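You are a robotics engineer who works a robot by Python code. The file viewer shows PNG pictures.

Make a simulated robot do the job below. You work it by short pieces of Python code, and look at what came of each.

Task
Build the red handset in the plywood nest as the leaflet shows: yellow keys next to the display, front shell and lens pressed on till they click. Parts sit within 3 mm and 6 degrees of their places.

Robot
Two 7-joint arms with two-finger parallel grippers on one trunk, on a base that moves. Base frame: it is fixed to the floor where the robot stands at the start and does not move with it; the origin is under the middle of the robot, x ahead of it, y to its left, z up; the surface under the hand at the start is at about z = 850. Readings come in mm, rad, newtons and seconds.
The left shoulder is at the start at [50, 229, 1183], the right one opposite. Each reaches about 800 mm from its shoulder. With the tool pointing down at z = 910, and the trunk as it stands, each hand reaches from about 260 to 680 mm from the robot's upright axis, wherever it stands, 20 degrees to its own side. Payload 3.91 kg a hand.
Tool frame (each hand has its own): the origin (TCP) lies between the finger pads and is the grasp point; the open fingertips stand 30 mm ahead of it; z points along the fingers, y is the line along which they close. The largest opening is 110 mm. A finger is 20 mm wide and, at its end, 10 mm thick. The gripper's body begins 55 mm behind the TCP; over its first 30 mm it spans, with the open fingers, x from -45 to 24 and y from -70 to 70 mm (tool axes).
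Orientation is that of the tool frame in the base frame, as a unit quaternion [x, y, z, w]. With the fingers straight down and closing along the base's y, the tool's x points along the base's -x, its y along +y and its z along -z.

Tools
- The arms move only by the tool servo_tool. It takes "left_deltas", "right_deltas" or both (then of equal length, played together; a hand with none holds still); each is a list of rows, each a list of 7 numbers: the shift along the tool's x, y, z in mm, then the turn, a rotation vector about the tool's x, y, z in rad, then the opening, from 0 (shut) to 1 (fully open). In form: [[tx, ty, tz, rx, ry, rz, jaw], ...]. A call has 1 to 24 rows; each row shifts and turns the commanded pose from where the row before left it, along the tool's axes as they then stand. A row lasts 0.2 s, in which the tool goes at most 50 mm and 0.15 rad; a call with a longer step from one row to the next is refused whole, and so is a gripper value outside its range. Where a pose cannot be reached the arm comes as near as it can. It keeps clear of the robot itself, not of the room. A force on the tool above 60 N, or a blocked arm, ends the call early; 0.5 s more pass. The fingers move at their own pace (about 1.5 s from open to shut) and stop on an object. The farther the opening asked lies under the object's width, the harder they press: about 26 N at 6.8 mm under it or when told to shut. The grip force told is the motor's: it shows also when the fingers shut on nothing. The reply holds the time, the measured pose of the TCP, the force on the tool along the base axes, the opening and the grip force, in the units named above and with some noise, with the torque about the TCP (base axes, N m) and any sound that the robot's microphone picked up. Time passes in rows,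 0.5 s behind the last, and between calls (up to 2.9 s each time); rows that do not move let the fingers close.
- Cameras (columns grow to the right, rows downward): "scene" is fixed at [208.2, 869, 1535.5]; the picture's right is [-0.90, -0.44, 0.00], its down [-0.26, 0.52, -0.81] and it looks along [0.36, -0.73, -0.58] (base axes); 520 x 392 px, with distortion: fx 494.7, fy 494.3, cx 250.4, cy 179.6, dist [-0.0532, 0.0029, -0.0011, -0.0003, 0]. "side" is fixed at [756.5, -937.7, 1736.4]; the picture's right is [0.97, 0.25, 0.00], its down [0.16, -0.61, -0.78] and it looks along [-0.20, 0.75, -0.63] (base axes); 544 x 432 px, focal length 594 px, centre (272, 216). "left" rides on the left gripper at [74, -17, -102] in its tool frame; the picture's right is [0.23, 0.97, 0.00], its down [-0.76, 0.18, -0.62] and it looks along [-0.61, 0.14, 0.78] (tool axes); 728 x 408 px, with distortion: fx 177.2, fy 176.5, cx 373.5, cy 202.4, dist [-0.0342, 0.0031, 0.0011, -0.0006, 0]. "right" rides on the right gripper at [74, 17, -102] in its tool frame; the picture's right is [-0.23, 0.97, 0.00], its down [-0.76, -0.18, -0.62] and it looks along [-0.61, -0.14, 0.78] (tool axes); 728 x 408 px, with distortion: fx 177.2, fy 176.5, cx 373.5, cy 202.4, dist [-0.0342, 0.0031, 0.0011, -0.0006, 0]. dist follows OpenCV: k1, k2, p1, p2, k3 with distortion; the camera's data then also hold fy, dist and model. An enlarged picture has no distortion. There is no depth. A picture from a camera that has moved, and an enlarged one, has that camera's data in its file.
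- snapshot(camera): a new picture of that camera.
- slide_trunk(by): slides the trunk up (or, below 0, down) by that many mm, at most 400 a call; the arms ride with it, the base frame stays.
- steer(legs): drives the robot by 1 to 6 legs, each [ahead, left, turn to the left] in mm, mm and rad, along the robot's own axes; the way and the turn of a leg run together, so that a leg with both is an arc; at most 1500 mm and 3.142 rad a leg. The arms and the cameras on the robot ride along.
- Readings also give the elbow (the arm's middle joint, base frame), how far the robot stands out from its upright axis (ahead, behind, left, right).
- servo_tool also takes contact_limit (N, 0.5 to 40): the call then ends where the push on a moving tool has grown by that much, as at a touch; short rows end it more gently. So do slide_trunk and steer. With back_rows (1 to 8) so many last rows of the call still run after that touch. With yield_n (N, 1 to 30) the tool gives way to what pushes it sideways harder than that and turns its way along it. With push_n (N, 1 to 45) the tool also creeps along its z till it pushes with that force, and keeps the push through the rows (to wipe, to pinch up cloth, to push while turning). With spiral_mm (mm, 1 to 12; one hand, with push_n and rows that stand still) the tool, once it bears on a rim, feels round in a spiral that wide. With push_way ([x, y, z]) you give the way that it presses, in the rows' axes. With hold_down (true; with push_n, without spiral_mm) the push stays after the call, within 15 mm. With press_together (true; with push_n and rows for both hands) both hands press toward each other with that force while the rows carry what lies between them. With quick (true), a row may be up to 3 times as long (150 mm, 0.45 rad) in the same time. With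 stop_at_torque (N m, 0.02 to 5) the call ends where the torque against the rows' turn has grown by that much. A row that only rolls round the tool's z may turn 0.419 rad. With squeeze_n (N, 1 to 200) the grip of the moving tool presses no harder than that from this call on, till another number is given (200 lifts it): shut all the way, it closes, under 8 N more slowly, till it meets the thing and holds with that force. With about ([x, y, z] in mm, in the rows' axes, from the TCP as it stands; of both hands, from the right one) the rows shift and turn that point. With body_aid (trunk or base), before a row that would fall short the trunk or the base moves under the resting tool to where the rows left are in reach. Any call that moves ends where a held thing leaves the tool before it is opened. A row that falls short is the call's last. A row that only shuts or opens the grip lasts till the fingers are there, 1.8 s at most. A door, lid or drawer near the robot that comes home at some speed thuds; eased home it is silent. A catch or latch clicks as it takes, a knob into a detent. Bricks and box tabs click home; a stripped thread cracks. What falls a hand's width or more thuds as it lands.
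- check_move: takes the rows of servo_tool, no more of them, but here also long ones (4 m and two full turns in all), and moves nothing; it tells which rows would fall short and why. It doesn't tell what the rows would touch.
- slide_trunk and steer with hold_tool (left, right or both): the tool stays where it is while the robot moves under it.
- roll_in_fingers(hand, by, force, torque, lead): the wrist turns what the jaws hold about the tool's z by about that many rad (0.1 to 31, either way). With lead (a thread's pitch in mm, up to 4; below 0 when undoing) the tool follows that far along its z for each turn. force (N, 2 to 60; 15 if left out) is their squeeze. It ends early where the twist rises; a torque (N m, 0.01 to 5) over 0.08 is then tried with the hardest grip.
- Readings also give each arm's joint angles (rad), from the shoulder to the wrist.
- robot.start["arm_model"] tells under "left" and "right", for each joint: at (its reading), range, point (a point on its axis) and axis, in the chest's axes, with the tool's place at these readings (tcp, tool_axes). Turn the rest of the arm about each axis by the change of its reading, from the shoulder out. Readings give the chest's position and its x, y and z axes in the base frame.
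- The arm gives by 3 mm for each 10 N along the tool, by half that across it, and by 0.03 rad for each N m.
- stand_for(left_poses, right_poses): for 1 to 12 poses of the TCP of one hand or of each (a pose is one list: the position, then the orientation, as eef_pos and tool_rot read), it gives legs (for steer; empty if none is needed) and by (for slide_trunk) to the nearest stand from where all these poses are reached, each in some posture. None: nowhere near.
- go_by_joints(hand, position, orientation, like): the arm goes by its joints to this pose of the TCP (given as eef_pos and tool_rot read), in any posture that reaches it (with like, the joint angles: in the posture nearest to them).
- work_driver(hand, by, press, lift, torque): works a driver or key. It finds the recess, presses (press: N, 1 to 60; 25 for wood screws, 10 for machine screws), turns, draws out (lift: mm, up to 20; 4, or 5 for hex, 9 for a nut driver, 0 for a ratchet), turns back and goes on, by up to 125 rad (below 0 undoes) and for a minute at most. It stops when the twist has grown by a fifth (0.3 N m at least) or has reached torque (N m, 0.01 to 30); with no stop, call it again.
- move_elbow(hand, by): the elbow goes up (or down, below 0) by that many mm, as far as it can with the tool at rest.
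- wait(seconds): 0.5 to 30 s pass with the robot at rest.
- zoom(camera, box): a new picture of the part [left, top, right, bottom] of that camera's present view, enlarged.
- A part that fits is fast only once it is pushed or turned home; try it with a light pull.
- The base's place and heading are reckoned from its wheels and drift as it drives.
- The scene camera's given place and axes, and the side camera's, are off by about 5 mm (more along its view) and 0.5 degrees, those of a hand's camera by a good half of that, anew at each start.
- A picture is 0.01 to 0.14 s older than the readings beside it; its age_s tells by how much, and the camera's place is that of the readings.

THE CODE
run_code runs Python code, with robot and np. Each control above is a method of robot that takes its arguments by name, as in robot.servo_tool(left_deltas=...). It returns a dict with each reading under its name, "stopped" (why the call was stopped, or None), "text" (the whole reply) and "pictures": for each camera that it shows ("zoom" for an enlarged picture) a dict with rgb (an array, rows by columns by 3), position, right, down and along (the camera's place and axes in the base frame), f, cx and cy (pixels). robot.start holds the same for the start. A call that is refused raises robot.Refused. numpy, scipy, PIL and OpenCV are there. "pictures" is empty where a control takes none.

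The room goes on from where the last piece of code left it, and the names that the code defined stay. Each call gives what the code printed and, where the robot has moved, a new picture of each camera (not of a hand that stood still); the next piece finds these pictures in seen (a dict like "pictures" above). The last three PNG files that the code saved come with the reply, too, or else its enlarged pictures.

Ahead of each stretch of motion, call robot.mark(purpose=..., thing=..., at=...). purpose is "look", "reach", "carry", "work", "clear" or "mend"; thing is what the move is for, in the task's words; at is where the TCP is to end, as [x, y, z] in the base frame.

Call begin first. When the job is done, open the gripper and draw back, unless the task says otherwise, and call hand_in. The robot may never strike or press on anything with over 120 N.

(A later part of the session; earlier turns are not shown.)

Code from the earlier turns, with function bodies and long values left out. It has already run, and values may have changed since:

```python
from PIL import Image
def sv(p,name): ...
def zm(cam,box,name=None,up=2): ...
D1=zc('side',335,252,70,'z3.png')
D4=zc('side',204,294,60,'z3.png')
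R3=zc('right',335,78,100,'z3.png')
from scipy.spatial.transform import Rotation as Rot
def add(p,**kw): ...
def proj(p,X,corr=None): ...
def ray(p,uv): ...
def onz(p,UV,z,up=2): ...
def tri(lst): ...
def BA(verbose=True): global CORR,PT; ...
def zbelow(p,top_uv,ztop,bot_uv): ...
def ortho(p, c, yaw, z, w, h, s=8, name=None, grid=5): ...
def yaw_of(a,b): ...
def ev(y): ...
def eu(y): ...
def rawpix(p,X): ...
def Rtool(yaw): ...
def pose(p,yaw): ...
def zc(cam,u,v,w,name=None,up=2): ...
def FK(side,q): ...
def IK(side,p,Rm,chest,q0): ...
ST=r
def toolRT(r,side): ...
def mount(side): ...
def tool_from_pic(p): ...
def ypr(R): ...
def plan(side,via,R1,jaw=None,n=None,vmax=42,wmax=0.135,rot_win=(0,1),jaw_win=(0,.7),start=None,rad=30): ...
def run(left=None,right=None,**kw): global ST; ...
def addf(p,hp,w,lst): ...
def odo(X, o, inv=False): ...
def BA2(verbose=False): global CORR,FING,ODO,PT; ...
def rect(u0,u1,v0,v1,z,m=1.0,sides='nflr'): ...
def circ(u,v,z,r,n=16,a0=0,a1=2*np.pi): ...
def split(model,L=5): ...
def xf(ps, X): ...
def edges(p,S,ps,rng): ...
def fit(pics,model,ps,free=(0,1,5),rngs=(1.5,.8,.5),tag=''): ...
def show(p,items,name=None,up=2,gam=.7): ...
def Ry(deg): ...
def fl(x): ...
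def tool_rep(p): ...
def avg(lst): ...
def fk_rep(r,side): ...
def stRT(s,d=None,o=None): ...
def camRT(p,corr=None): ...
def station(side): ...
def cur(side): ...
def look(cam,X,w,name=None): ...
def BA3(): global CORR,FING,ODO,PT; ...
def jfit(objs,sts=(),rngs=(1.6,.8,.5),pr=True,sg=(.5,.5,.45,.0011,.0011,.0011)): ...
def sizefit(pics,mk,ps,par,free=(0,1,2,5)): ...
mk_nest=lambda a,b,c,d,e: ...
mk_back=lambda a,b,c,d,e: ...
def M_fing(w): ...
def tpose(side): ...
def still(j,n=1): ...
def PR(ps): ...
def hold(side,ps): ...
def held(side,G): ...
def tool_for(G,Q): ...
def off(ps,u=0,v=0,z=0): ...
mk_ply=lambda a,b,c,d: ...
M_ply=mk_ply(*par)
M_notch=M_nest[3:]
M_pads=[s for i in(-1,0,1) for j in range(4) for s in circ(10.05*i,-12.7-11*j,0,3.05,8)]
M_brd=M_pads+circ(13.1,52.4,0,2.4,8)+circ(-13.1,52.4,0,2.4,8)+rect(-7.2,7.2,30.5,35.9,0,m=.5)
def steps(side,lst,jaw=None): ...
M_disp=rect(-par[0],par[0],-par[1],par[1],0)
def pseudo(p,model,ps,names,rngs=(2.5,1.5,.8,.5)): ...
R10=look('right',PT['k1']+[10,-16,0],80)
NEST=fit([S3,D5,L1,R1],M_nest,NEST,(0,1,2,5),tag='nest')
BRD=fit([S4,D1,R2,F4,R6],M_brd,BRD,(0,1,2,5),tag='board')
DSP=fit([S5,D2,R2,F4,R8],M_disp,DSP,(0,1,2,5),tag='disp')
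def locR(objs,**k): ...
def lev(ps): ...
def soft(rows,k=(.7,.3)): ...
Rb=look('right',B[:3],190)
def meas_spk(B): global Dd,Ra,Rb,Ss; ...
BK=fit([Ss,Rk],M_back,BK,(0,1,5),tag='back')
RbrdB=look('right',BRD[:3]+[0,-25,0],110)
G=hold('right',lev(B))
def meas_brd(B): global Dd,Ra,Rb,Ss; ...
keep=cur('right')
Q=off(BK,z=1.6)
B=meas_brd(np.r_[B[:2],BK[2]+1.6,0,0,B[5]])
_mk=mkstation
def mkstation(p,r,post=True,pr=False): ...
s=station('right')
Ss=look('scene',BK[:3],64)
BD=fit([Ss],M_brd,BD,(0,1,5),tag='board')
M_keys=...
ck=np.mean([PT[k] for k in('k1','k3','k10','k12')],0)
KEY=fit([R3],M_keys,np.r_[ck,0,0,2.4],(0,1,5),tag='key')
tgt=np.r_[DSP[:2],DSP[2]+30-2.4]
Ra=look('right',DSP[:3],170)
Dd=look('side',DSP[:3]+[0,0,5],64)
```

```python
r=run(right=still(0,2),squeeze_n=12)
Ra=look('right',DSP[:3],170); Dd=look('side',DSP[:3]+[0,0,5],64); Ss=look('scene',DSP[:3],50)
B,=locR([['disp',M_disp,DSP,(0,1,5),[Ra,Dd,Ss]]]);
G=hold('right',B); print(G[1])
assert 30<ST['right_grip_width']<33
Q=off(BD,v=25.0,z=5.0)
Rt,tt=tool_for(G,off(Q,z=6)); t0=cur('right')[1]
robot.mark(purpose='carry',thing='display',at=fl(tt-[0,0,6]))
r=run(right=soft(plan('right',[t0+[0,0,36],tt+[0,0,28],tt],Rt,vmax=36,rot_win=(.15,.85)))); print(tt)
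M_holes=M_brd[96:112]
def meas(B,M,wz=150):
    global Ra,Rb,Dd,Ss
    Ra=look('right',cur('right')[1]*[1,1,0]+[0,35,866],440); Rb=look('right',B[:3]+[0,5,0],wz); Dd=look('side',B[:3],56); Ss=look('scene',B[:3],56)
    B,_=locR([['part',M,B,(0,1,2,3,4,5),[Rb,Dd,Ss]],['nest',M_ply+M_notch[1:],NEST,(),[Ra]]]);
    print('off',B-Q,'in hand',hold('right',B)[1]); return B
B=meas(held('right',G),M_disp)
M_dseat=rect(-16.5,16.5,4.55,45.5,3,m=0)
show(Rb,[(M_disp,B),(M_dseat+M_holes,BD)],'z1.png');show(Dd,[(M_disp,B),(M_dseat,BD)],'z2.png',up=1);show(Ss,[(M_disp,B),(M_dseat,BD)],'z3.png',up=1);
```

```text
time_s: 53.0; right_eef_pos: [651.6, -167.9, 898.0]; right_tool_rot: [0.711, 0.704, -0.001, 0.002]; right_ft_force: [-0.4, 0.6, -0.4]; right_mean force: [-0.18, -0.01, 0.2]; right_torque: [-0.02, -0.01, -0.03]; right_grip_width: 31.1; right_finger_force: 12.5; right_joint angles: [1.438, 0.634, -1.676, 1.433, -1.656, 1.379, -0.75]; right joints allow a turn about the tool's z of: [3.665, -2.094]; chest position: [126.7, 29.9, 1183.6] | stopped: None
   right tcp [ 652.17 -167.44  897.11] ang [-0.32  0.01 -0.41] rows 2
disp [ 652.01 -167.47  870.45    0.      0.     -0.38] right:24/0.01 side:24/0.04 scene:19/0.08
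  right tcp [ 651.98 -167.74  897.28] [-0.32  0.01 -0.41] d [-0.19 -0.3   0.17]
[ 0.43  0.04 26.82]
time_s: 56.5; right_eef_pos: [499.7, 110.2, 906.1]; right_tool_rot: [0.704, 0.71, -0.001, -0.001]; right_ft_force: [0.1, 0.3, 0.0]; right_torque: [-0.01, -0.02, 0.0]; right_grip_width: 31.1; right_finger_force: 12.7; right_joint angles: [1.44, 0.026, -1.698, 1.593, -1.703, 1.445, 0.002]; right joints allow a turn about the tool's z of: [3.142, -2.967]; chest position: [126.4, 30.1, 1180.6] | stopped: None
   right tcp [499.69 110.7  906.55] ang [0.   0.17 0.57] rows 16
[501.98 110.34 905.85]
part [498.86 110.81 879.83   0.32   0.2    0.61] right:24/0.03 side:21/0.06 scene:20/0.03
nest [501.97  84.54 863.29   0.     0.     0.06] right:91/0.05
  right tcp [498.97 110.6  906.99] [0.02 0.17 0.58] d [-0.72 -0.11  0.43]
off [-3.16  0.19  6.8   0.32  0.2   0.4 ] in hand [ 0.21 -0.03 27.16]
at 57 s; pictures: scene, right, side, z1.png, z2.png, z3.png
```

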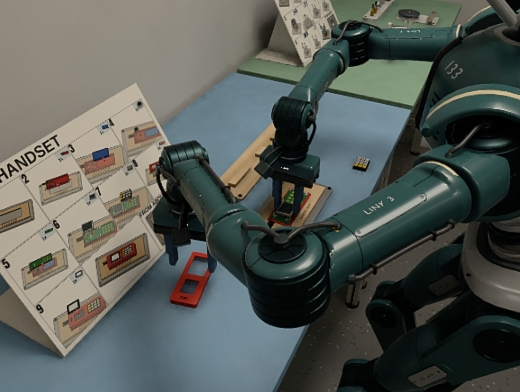

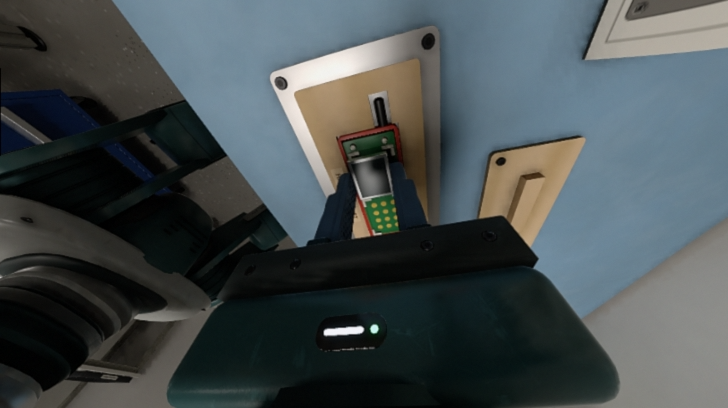

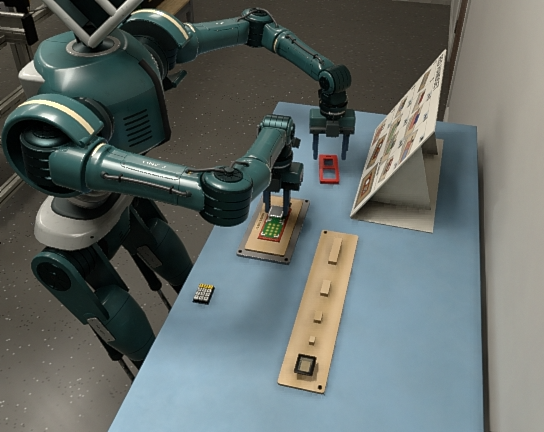

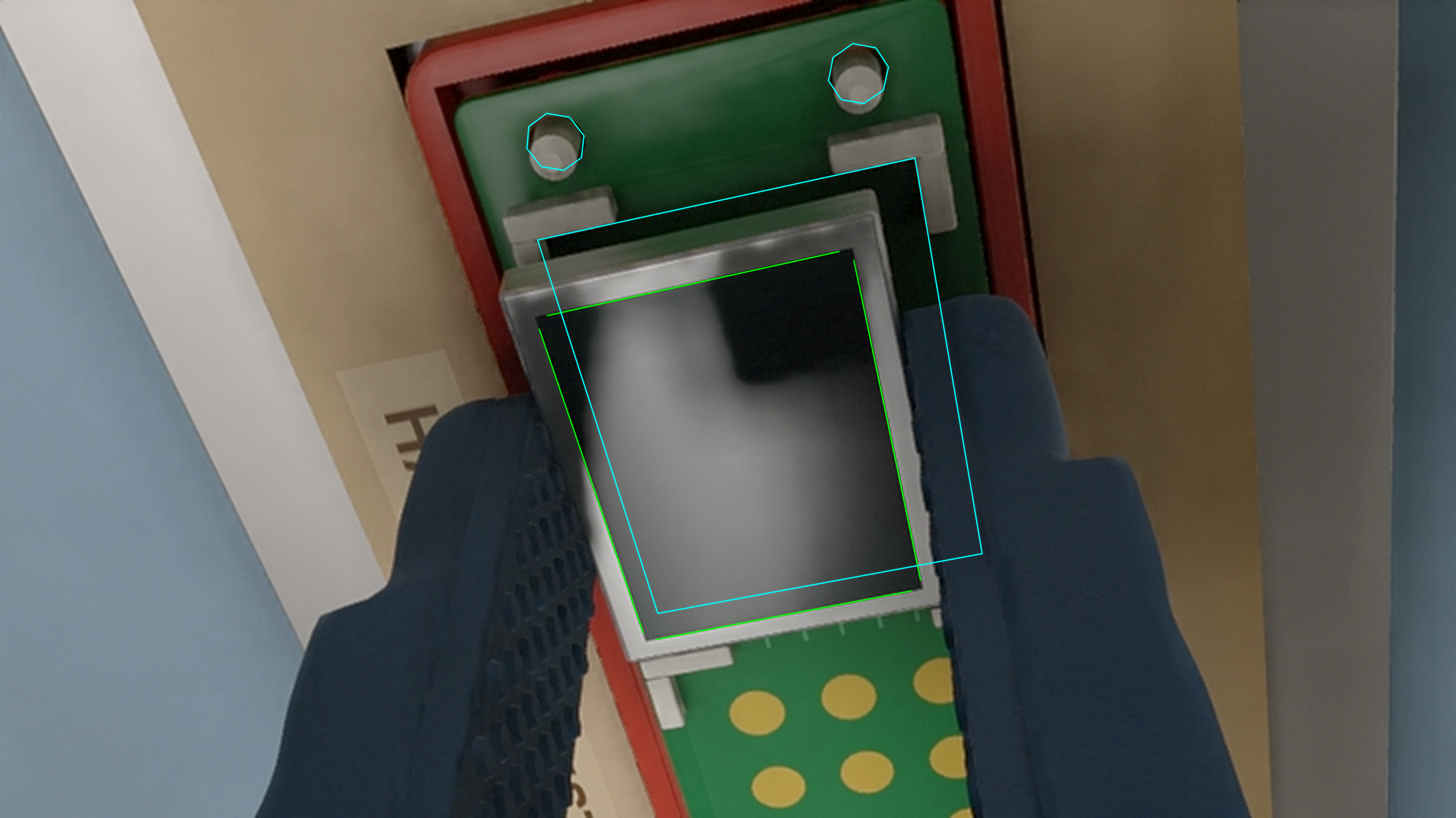

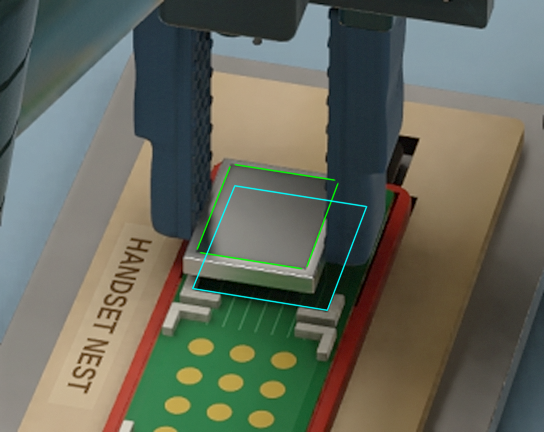

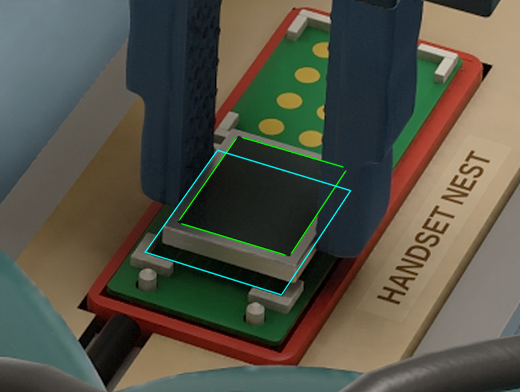

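```python
G=hold('right',lev(B))
r=run(right=steps('right',[(1.5,-.1,-.8,-.15),(1.2,-.1,-1.1,-.15),(.3,0,-.9,0),(0,0,-.3,0)]))
B=meas(held('right',G),M_disp)
show(Rb,[(M_disp,B),(M_dseat+M_holes,BD)],'z1.png',up=1);
```

```text
time_s: 57.5; right_eef_pos: [503.3, 107.8, 903.1]; right_tool_rot: [0.707, 0.707, -0.002, -0.001]; right_ft_force: [-0.2, 0.2, 0.0]; right_torque: [0.0, 0.02, 0.0]; right_grip_width: 31.1; right_finger_force: 12.4; right_joint angles: [1.435, 0.028, -1.7, 1.581, -1.707, 1.44, -0.003]; right joints allow a turn about the tool's z of: [3.316, -2.967]; chest position: [126.4, 30.1, 1180.6] | stopped: None
   right tcp [503.15 109.44 903.53] ang [-0.01  0.18  0.12] rows 4
part [502.5  109.9  876.83   0.27   0.33   0.05] right:24/0.03 side:21/0.04 scene:20/0.07
nest [501.97  84.54 863.29   0.     0.     0.06] right:81/0.05
  right tcp [502.55 109.62 903.92] [0.  0.2 0.1] d [-0.6   0.18  0.39]
off [ 0.48 -0.72  3.81  0.27  0.33 -0.16] in hand [ 0.29  0.04 27.09]
at 58 s; pictures: scene, right, side, z1.png
```

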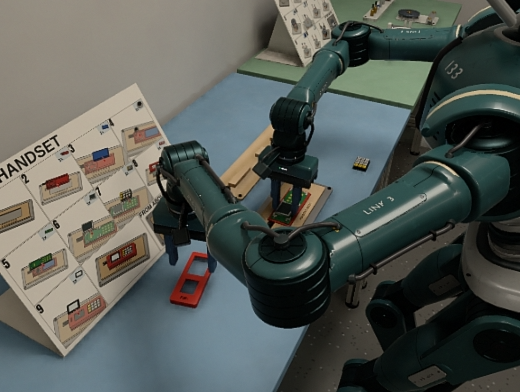

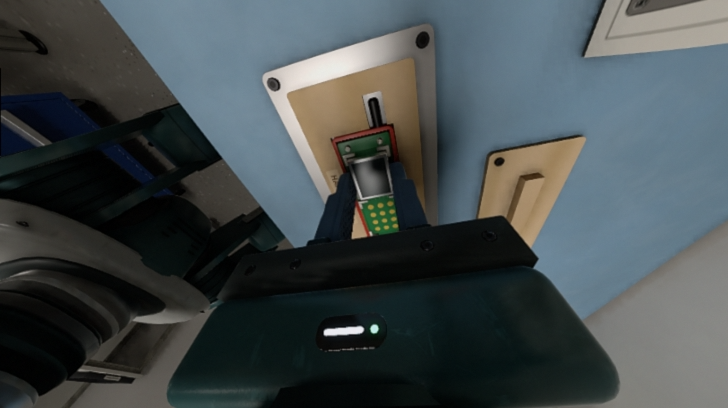

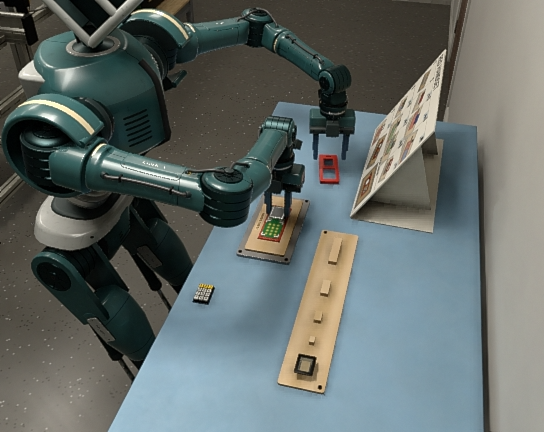

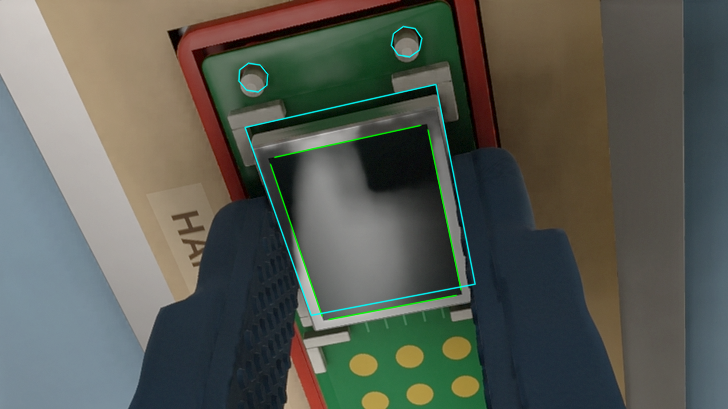

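```python
r=run(right=steps('right',[(-.3,.4,-.15,0),(-.2,.25,-.15,0)]),contact_limit=3)
B=meas(held('right',G),M_disp)
show(Rb,[(M_disp,B),(M_dseat+M_holes,BD)],'z1.png',up=1);
```

```text
time_s: 58.3; right_eef_pos: [502.1, 109.6, 904.5]; right_tool_rot: [0.707, 0.707, -0.001, 0.0]; right_ft_force: [0.3, -0.5, 0.1]; right_torque: [0.03, -0.01, 0.0]; right_grip_width: 31.1; right_finger_force: 12.7; right_joint angles: [1.435, 0.024, -1.7, 1.58, -1.707, 1.44, -0.002]; right joints allow a turn about the tool's z of: [3.316, -2.967]; chest position: [126.4, 30.2, 1180.6] | stopped: None
   right tcp [502.48 111.15 904.03] ang [-0.03  0.09  0.17] rows 2
part [502.07 110.64 876.65   0.26   0.21   0.17] right:24/0.07 side:21/0.05 scene:20/0.05
nest [501.97  84.54 863.29   0.     0.     0.06] right:79/0.05
  right tcp [502.1  110.45 903.98] [-0.02  0.11  0.14] d [-0.37 -0.7  -0.05]
off [ 0.05  0.02  3.63  0.26  0.21 -0.04] in hand [ 0.2   0.02 27.33]
at 58 s; pictures: scene, side, z1.png
```

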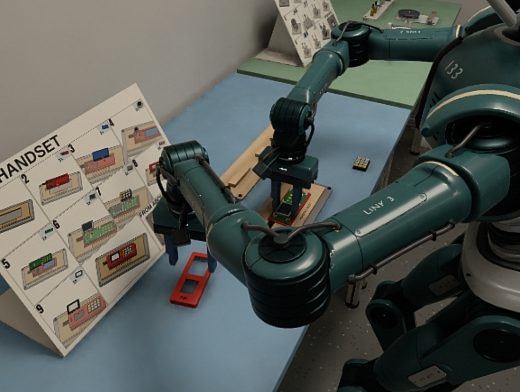

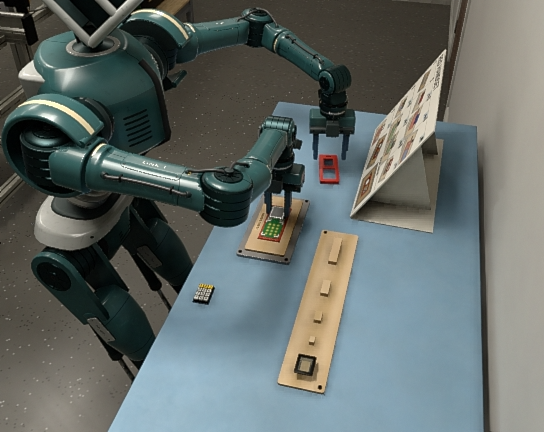

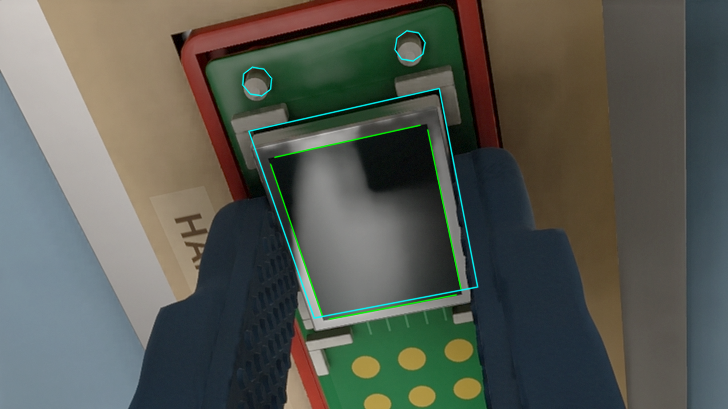

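```python
r=run(right=steps('right',[(0,0,-1.,0),(0,0,-1.,0),(0,0,-1.,0),(0,0,-.7,0)]),contact_limit=3)
B=meas(held('right',G),M_disp)
show(Rb,[],'z1.png');show(Dd,[],'z2.png',up=1);show(Ss,[],'z3.png',up=1);
```

```text
time_s: 59.4; right_eef_pos: [503.5, 110.3, 899.2]; right_tool_rot: [0.707, 0.707, -0.001, 0.0]; right_ft_force: [0.9, -0.3, 0.5]; right_torque: [-0.03, -0.03, -0.04]; right_grip_width: 31.1; right_finger_force: 12.5; right_joint angles: [1.429, 0.024, -1.707, 1.576, -1.712, 1.435, -0.002]; right joints allow a turn about the tool's z of: [3.316, -2.967]; chest position: [126.3, 30.2, 1180.6] | stopped: None
   right tcp [503.   110.73 899.65] ang [-0.04  0.13  0.12] rows 4
part [501.93 110.66 873.33   0.3    0.19   0.09] right:24/0.05 side:21/0.05 scene:20/0.06
nest [501.97  84.54 863.29   0.     0.     0.06] right:82/0.05
  right tcp [501.96 110.48 900.41] [-0.03  0.16  0.1 ] d [-1.04 -0.26  0.77]
off [-0.08  0.04  0.31  0.3   0.19 -0.11] in hand [ 0.2   0.05 27.08]
at 59 s; pictures: scene, right, side, z1.png, z2.png, z3.png
```

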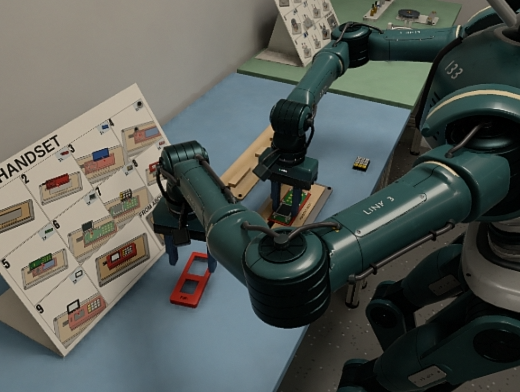

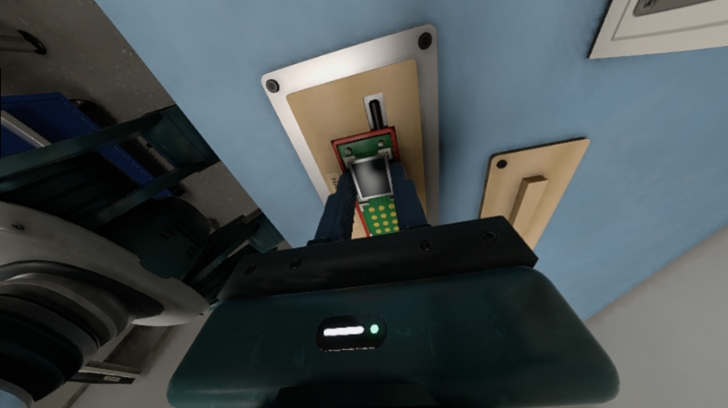

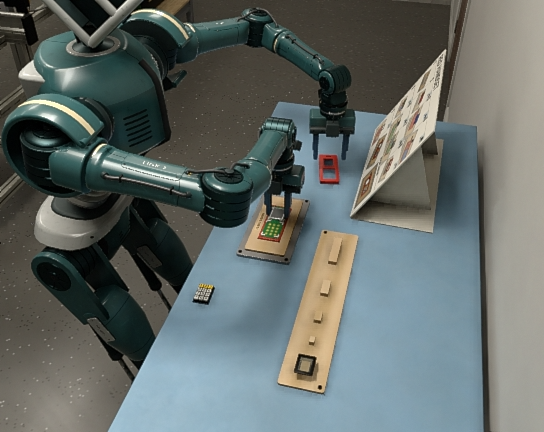

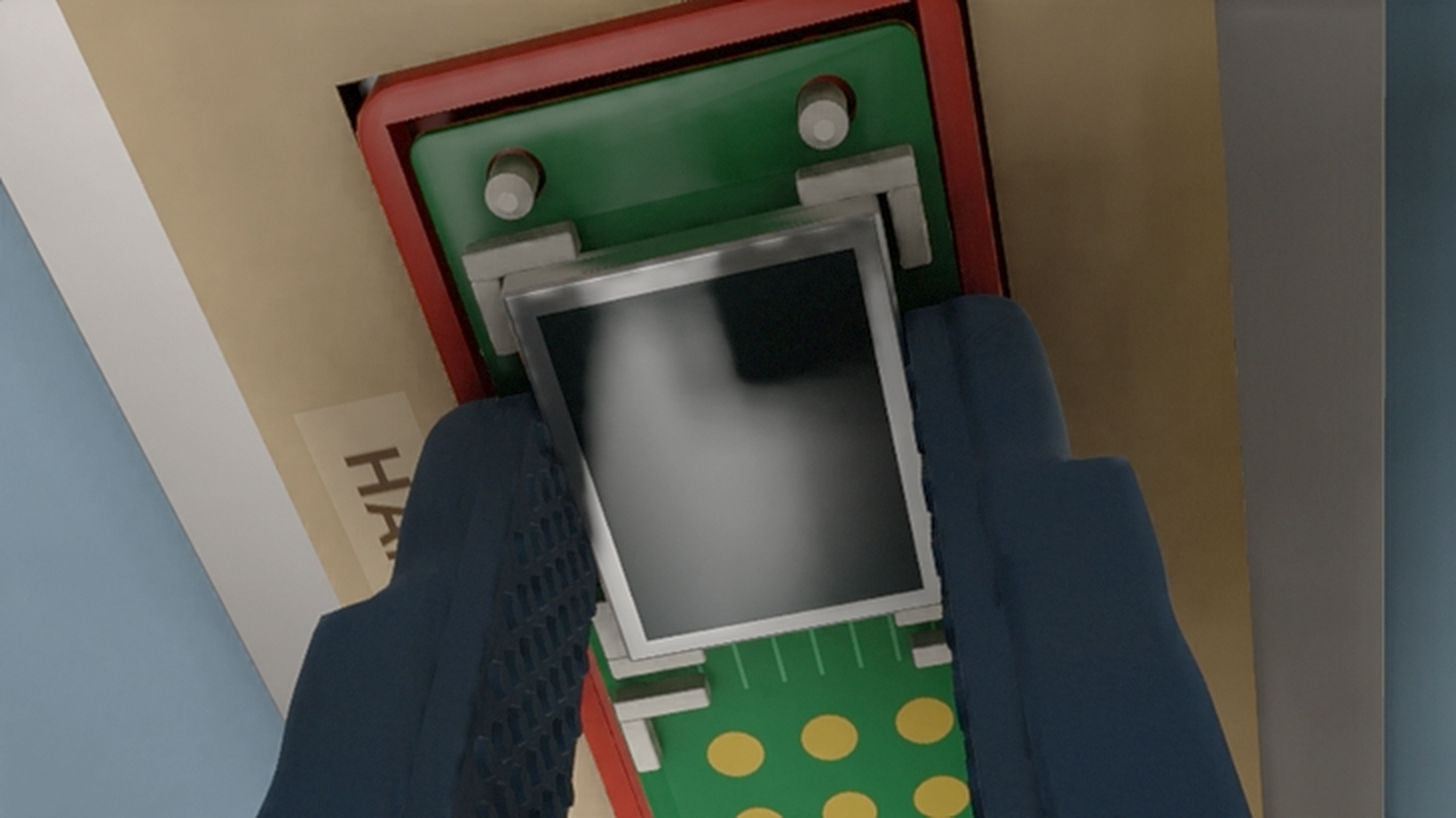

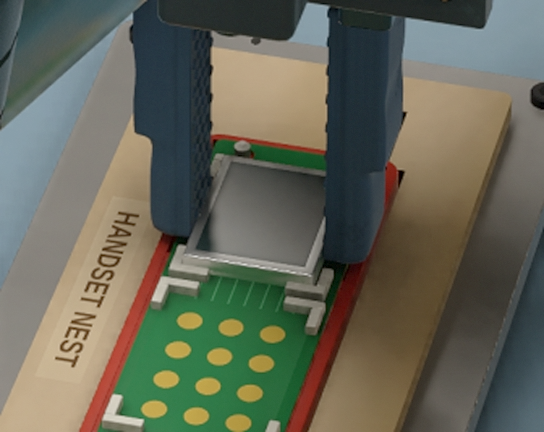

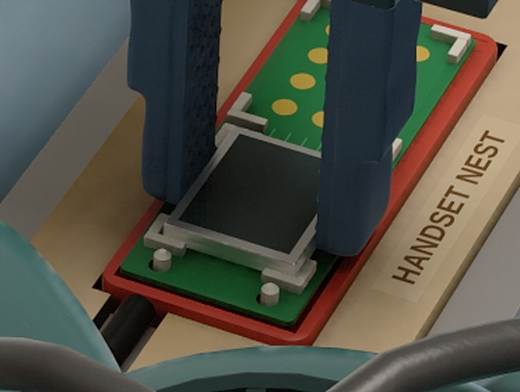

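```python
keep=cur('right')
robot.mark(purpose='clear',thing='display',at=fl(keep[1]+[0,0,35]))
r=run(right=still(40/110))
t0=keep[1]; tr=np.r_[KEY[:2],900.]
rows=soft(plan('right',[t0+[0,0,36],tr+[0,0,30],tr],Ry(KEY[5]),rot_win=(.25,.88),vmax=38,start=keep))
print(robot.check_move(right_deltas=rows)['text'])
robot.mark(purpose='reach',thing='keypad',at=fl(np.r_[KEY[:2],884]))
r=run(right=rows); print(tr)
Ss=look('scene',BK[:3],64); Dd=look('side',BK[:3],64)
BD=fit([Ss,Dd],M_pads,BD,(0,1,5),tag='board'); DS=fit([Ss,Dd],M_disp,Q,(0,1,2,5),tag='display')
Ra=look('right',KEY[:3],170); Dk=look('side',KEY[:3],56); Sk=look('scene',KEY[:3],50)
KEY,=locR([['key',M_keys,KEY,(0,1,2,5),[Ra,R3,D4,Sk,R10]]]);
show(Ra,[(M_keys,KEY)],'z1.png');show(Dd,[],'z2.png',up=1)
a=np.vstack([ortho(p,xf(BRD,[0,-28,0]),0,BRD[2]+3,70,48,s=12,grid=2) for p in(RbrdB,D1)]); Image.fromarray(a).save('z3.png')
```

```text
time_s: 59.9; right_eef_pos: [503.5, 110.2, 899.2]; right_tool_rot: [0.707, 0.707, -0.001, 0.0]; right_ft_force: [-0.2, -0.6, -0.1]; right_mean force: [0.02, 0.08, 0.46]; right_torque: [0.0, 0.01, 0.0]; right_grip_width: 40.3; right_finger_force: 0.1; right_joint angles: [1.429, 0.024, -1.707, 1.576, -1.712, 1.435, -0.002]; right joints allow a turn about the tool's z of: [3.316, -2.967]; chest position: [126.3, 30.1, 1180.6] | stopped: None
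   right tcp [502.97 110.63 899.62] ang [-0.04  0.13  0.12] rows 1
every row is in reach
time_s: 63.0; right_eef_pos: [414.3, -159.1, 899.4]; right_tool_rot: [0.694, 0.72, 0.001, 0.005]; right_ft_force: [0.7, 0.8, 0.0]; right_torque: [0.02, 0.01, 0.01]; right_grip_width: 40.3; right_finger_force: 0.1; right_joint angles: [1.433, 0.99, -1.822, 2.402, -1.906, 1.388, -0.159]; right joints allow a turn about the tool's z of: [3.142, -2.967]; chest position: [125.0, 31.3, 1182.6] | stopped: None
   right tcp [ 414.42 -158.77  899.41] ang [-0.32 -0.47  2.29] rows 14
[ 413.66 -158.9   900.  ]
board [502.4   85.86 868.02   0.     0.     0.19] n 192 / 192 med|r| 0.06
display [501.83 110.78 873.16   0.     0.     0.09] n 48 / 48 med|r| 0.04
key [ 413.58 -158.99  859.96    0.      0.      2.52] right:48/0.07 right:48/0.10 side:48/0.06 scene:47/0.04 right:48/0.10
  right tcp [ 414.93 -159.03  899.64] [-0.33 -0.48  2.29] d [ 0.51 -0.26  0.23]
at 63 s; pictures: scene, right, side, z1.png, z2.png, z3.png
```

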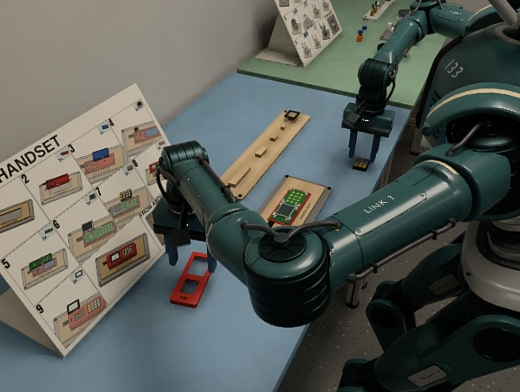

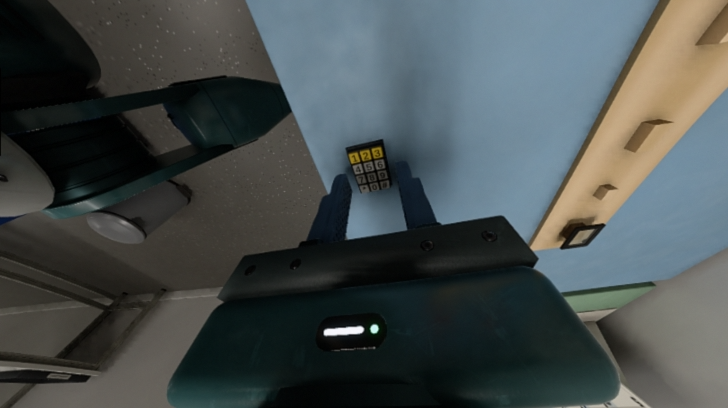

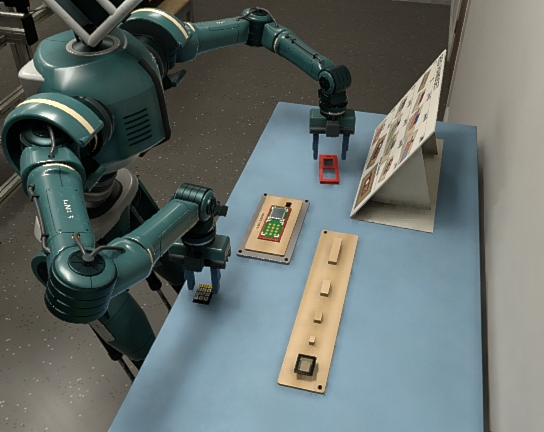

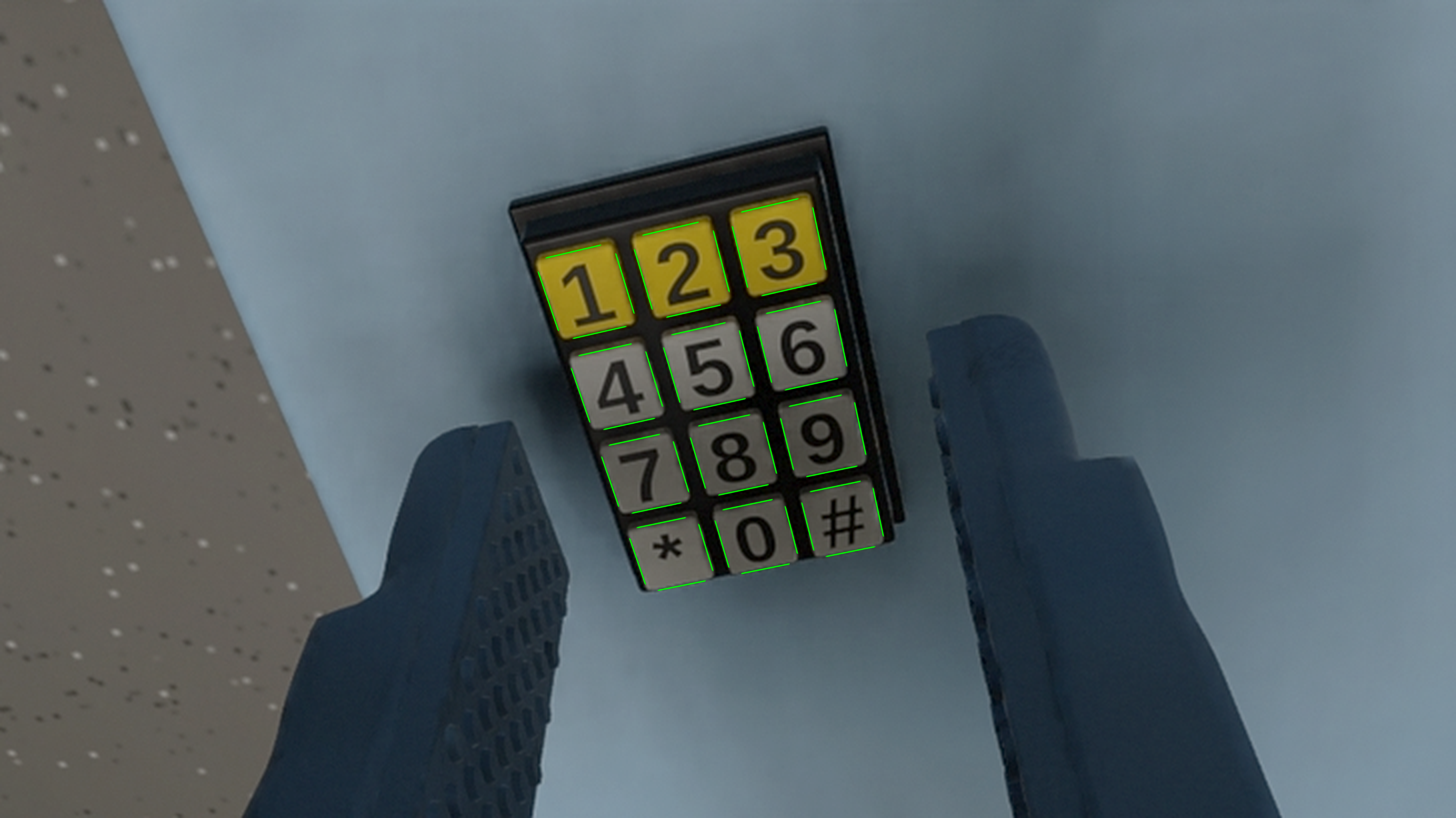

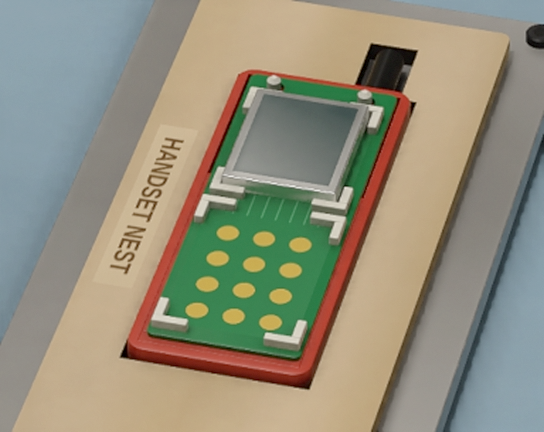

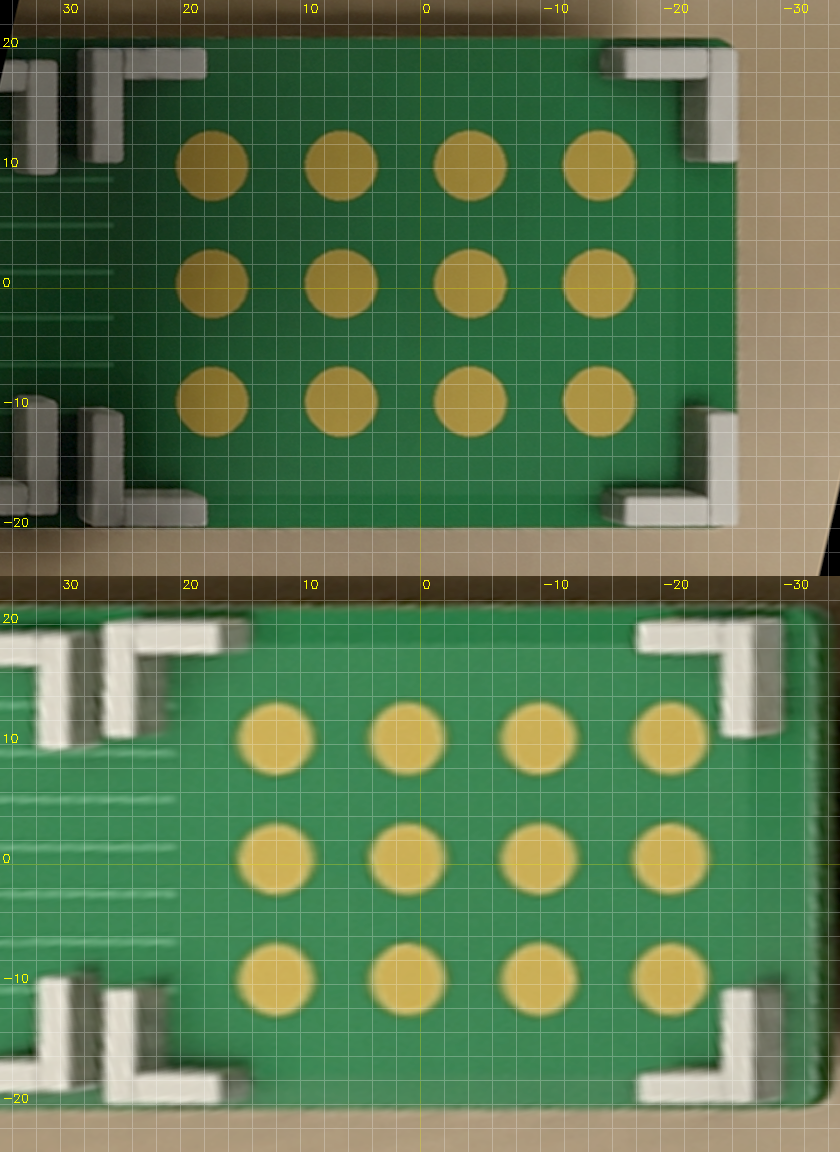

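```python
Rk0=Ra
M_flange=rect(-17,17,-24,24,-8.9,m=0)+rect(-17,17,-24,24,-10.5,m=0)
show(Ra,[(M_flange,KEY)],'z1.png')
def half(side,R1):
    R0=cur(side)[0]; R1=R1.as_matrix() if isinstance(R1,Rot) else R1
    return R0@Rot.from_rotvec(.5*Rot.from_matrix(R0.T@R1).as_rotvec()).as_matrix()
tgt=np.r_[KEY[:2],884.0]
r=run(right=soft(plan('right',[tgt+[.2,0,0]],half('right',Ry(KEY[5])),n=3))); print(tgt)
Ra=look('right',KEY[:3],170); Dk=look('side',KEY[:3],56)
locR([['key',M_keys,KEY,(),[Ra]]]);
show(Dk,[(M_flange,KEY),(M_fing(ST['right_grip_width']),tpose('right'))],'z2.png');
```

```text
time_s: 64.1; right_eef_pos: [412.7, -159.2, 883.7]; right_tool_rot: [0.691, 0.723, 0.002, 0.0]; right_ft_force: [0.1, 0.1, 0.0]; right_torque: [-0.02, 0.01, 0.0]; right_grip_width: 40.3; right_finger_force: 0.1; right_joint angles: [1.393, 0.986, -1.845, 2.381, -1.955, 1.354, -0.171]; right joints allow a turn about the tool's z of: [3.316, -2.967]; chest position: [125.1, 31.3, 1182.6] | stopped: None
   right tcp [ 413.58 -157.88  883.37] ang [ 0.16 -0.2   2.82] rows 4
[ 413.58 -158.99  884.  ]
key [ 413.58 -158.99  859.96    0.      0.      2.52] right:45/0.09
  right tcp [ 413.87 -157.48  883.29] [ 0.17 -0.2   2.82] d [ 0.3   0.4  -0.08]
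at 64 s; pictures: scene, right, side, z1.png, z2.png
```

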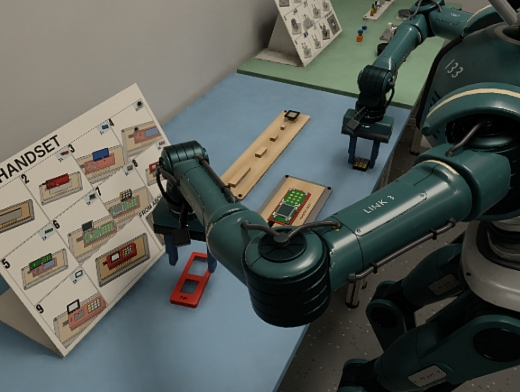

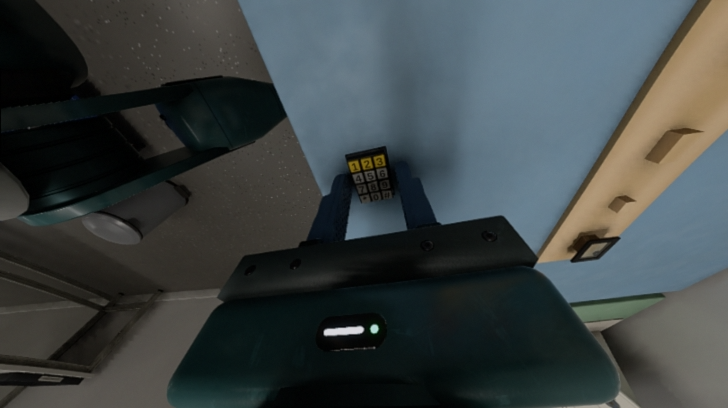

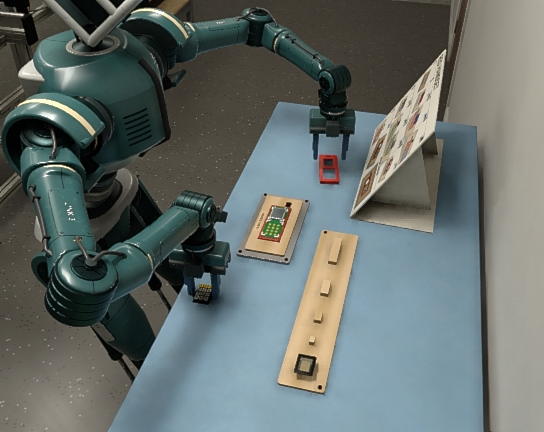

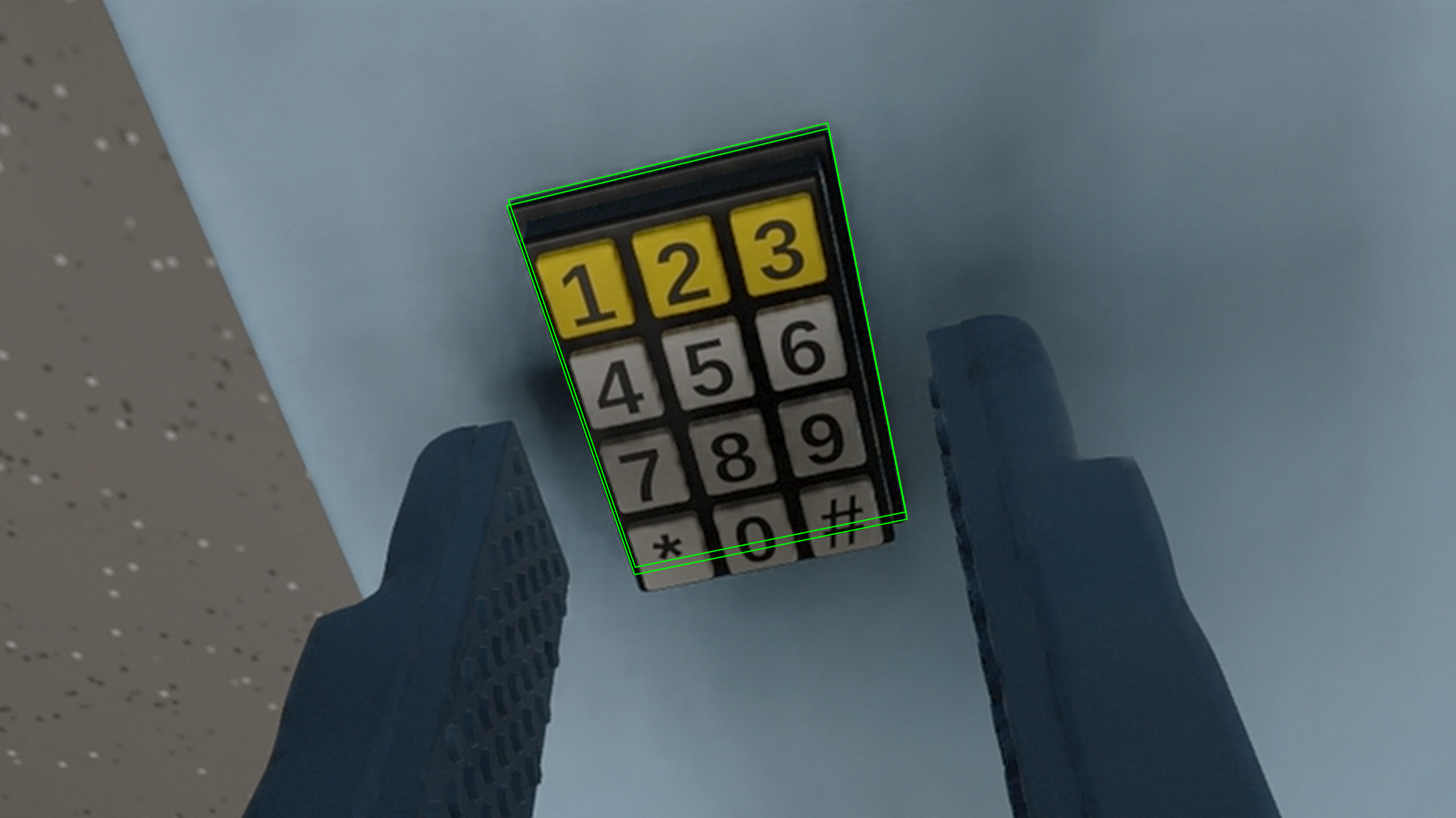

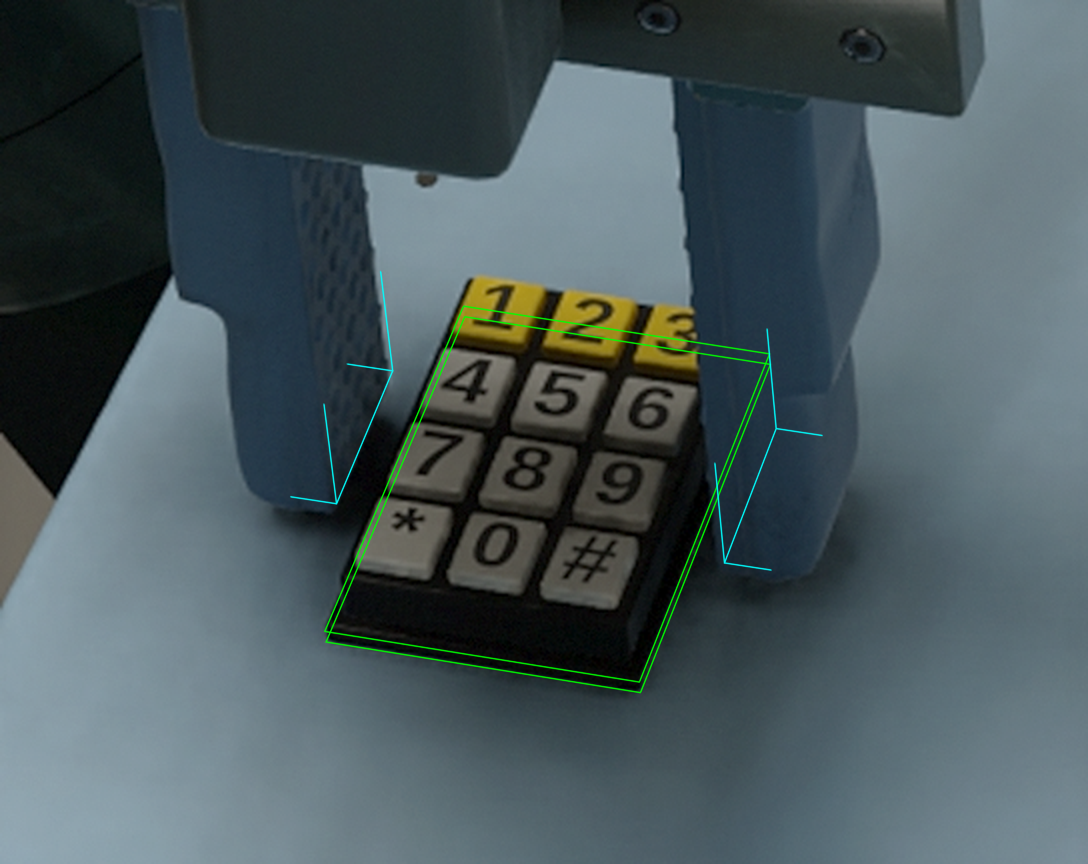

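```python
dv=[]
for p,m in((Rk0,rect(-17,17,-24,24,-10.4,m=2,sides='l')),(D4,rect(-17,17,-24,24,-10.4,m=2,sides='r')),(Sk,rect(-17,17,-24,24,-10.4,m=2,sides='l')),(R3,rect(-17,17,-24,24,-10.4,m=2,sides='l'))):
    q=fit([p],m,KEY,(1,),rngs=(1.2,.6)); dv.append(q[1]-KEY[1])
print('flange edge offsets',np.array(dv))
r=run(right=still(0,2),squeeze_n=12)
Ra=look('right',KEY[:3],170); Dd=look('side',KEY[:3],56); Ss=look('scene',KEY[:3],50)
B,=locR([['key',M_keys,KEY,(0,1,5),[Ra,Dd,Ss]]]);
G=hold('right',B); print(G[1])
assert 28<ST['right_grip_width']<34
Q=off(np.r_[502.2,85.7,868.02,0,0,.2],v=-28.0+.3,z=10.5)
Rt,tt=tool_for(G,off(Q,z=7.5)); t0=cur('right')[1]
robot.mark(purpose='carry',thing='keypad',at=fl(tt-[0,0,7.5]))
r=run(right=soft(plan('right',[t0+[0,0,56],tt+[0,0,28],tt],Rt,vmax=36,rot_win=(.15,.85)))); print(tt)
B=meas(held('right',G),M_keys)
M_kseat=rect(-17.5,17.5,-52.5,-3.5,2.5,m=0)
M_fl=rect(-17,17,-24.3,23.7,-10.4,m=0)
show(Rb,[(M_fl,B),(M_kseat,BD)],'z1.png');show(Dd,[(M_fl,B),(M_kseat,BD)],'z2.png');show(Ss,[(M_fl,B),(M_kseat,BD)],'z3.png',up=1);
```

```text
flange edge offsets [-0.11  0.05 -0.17 -0.02]
time_s: 65.3; right_eef_pos: [412.8, -159.2, 883.8]; right_tool_rot: [0.689, 0.724, -0.001, -0.001]; right_ft_force: [-0.2, 0.2, 0.0]; right_mean force: [-0.19, -0.12, 0.05]; right_torque: [0.0, 0.0, 0.0]; right_grip_width: 30.5; right_finger_force: 10.2; right_joint angles: [1.395, 0.984, -1.843, 2.377, -1.946, 1.36, -0.175]; right joints allow a turn about the tool's z of: [3.316, -2.967]; chest position: [125.1, 31.4, 1182.6] | stopped: None
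   right tcp [ 413.82 -158.6   883.42] ang [-0.03  0.07  2.93] rows 2
key [ 414.04 -158.98  859.96    0.      0.      2.76] right:48/0.06 side:44/0.10 scene:47/0.04
  right tcp [ 414.03 -158.95  883.77] [-0.03  0.07  2.92] d [ 0.21 -0.35  0.36]
[-0.01  0.04 23.81]
time_s: 68.3; right_eef_pos: [502.0, 56.3, 909.8]; right_tool_rot: [0.705, 0.709, 0.002, -0.001]; right_ft_force: [0.3, 0.2, -0.4]; right_torque: [-0.01, 0.01, -0.03]; right_grip_width: 30.5; right_finger_force: 10.2; right_joint angles: [1.443, 0.197, -1.7, 1.745, -1.721, 1.438, -0.01]; right joints allow a turn about the tool's z of: [3.142, -2.967]; chest position: [125.1, 31.3, 1182.6] | stopped: None
   right tcp [501.89  57.77 908.67] ang [ 0.24 -0.01  0.38] rows 13
[502.28  58.03 909.83]
part [501.86  58.03 885.58   0.31   0.14   0.2 ] right:48/0.10 side:46/0.09 scene:44/0.07
nest [501.97  84.54 863.29   0.     0.     0.06] right:80/0.04
  right tcp [501.83  57.91 909.3 ] [0.32 0.   0.35] d [-0.06  0.14  0.63]
off [-0.43  0.03  7.06  0.31  0.14  0.  ] in hand [-0.01  0.03 23.72]
at 68 s; pictures: scene, right, side, z1.png, z2.png, z3.png
```

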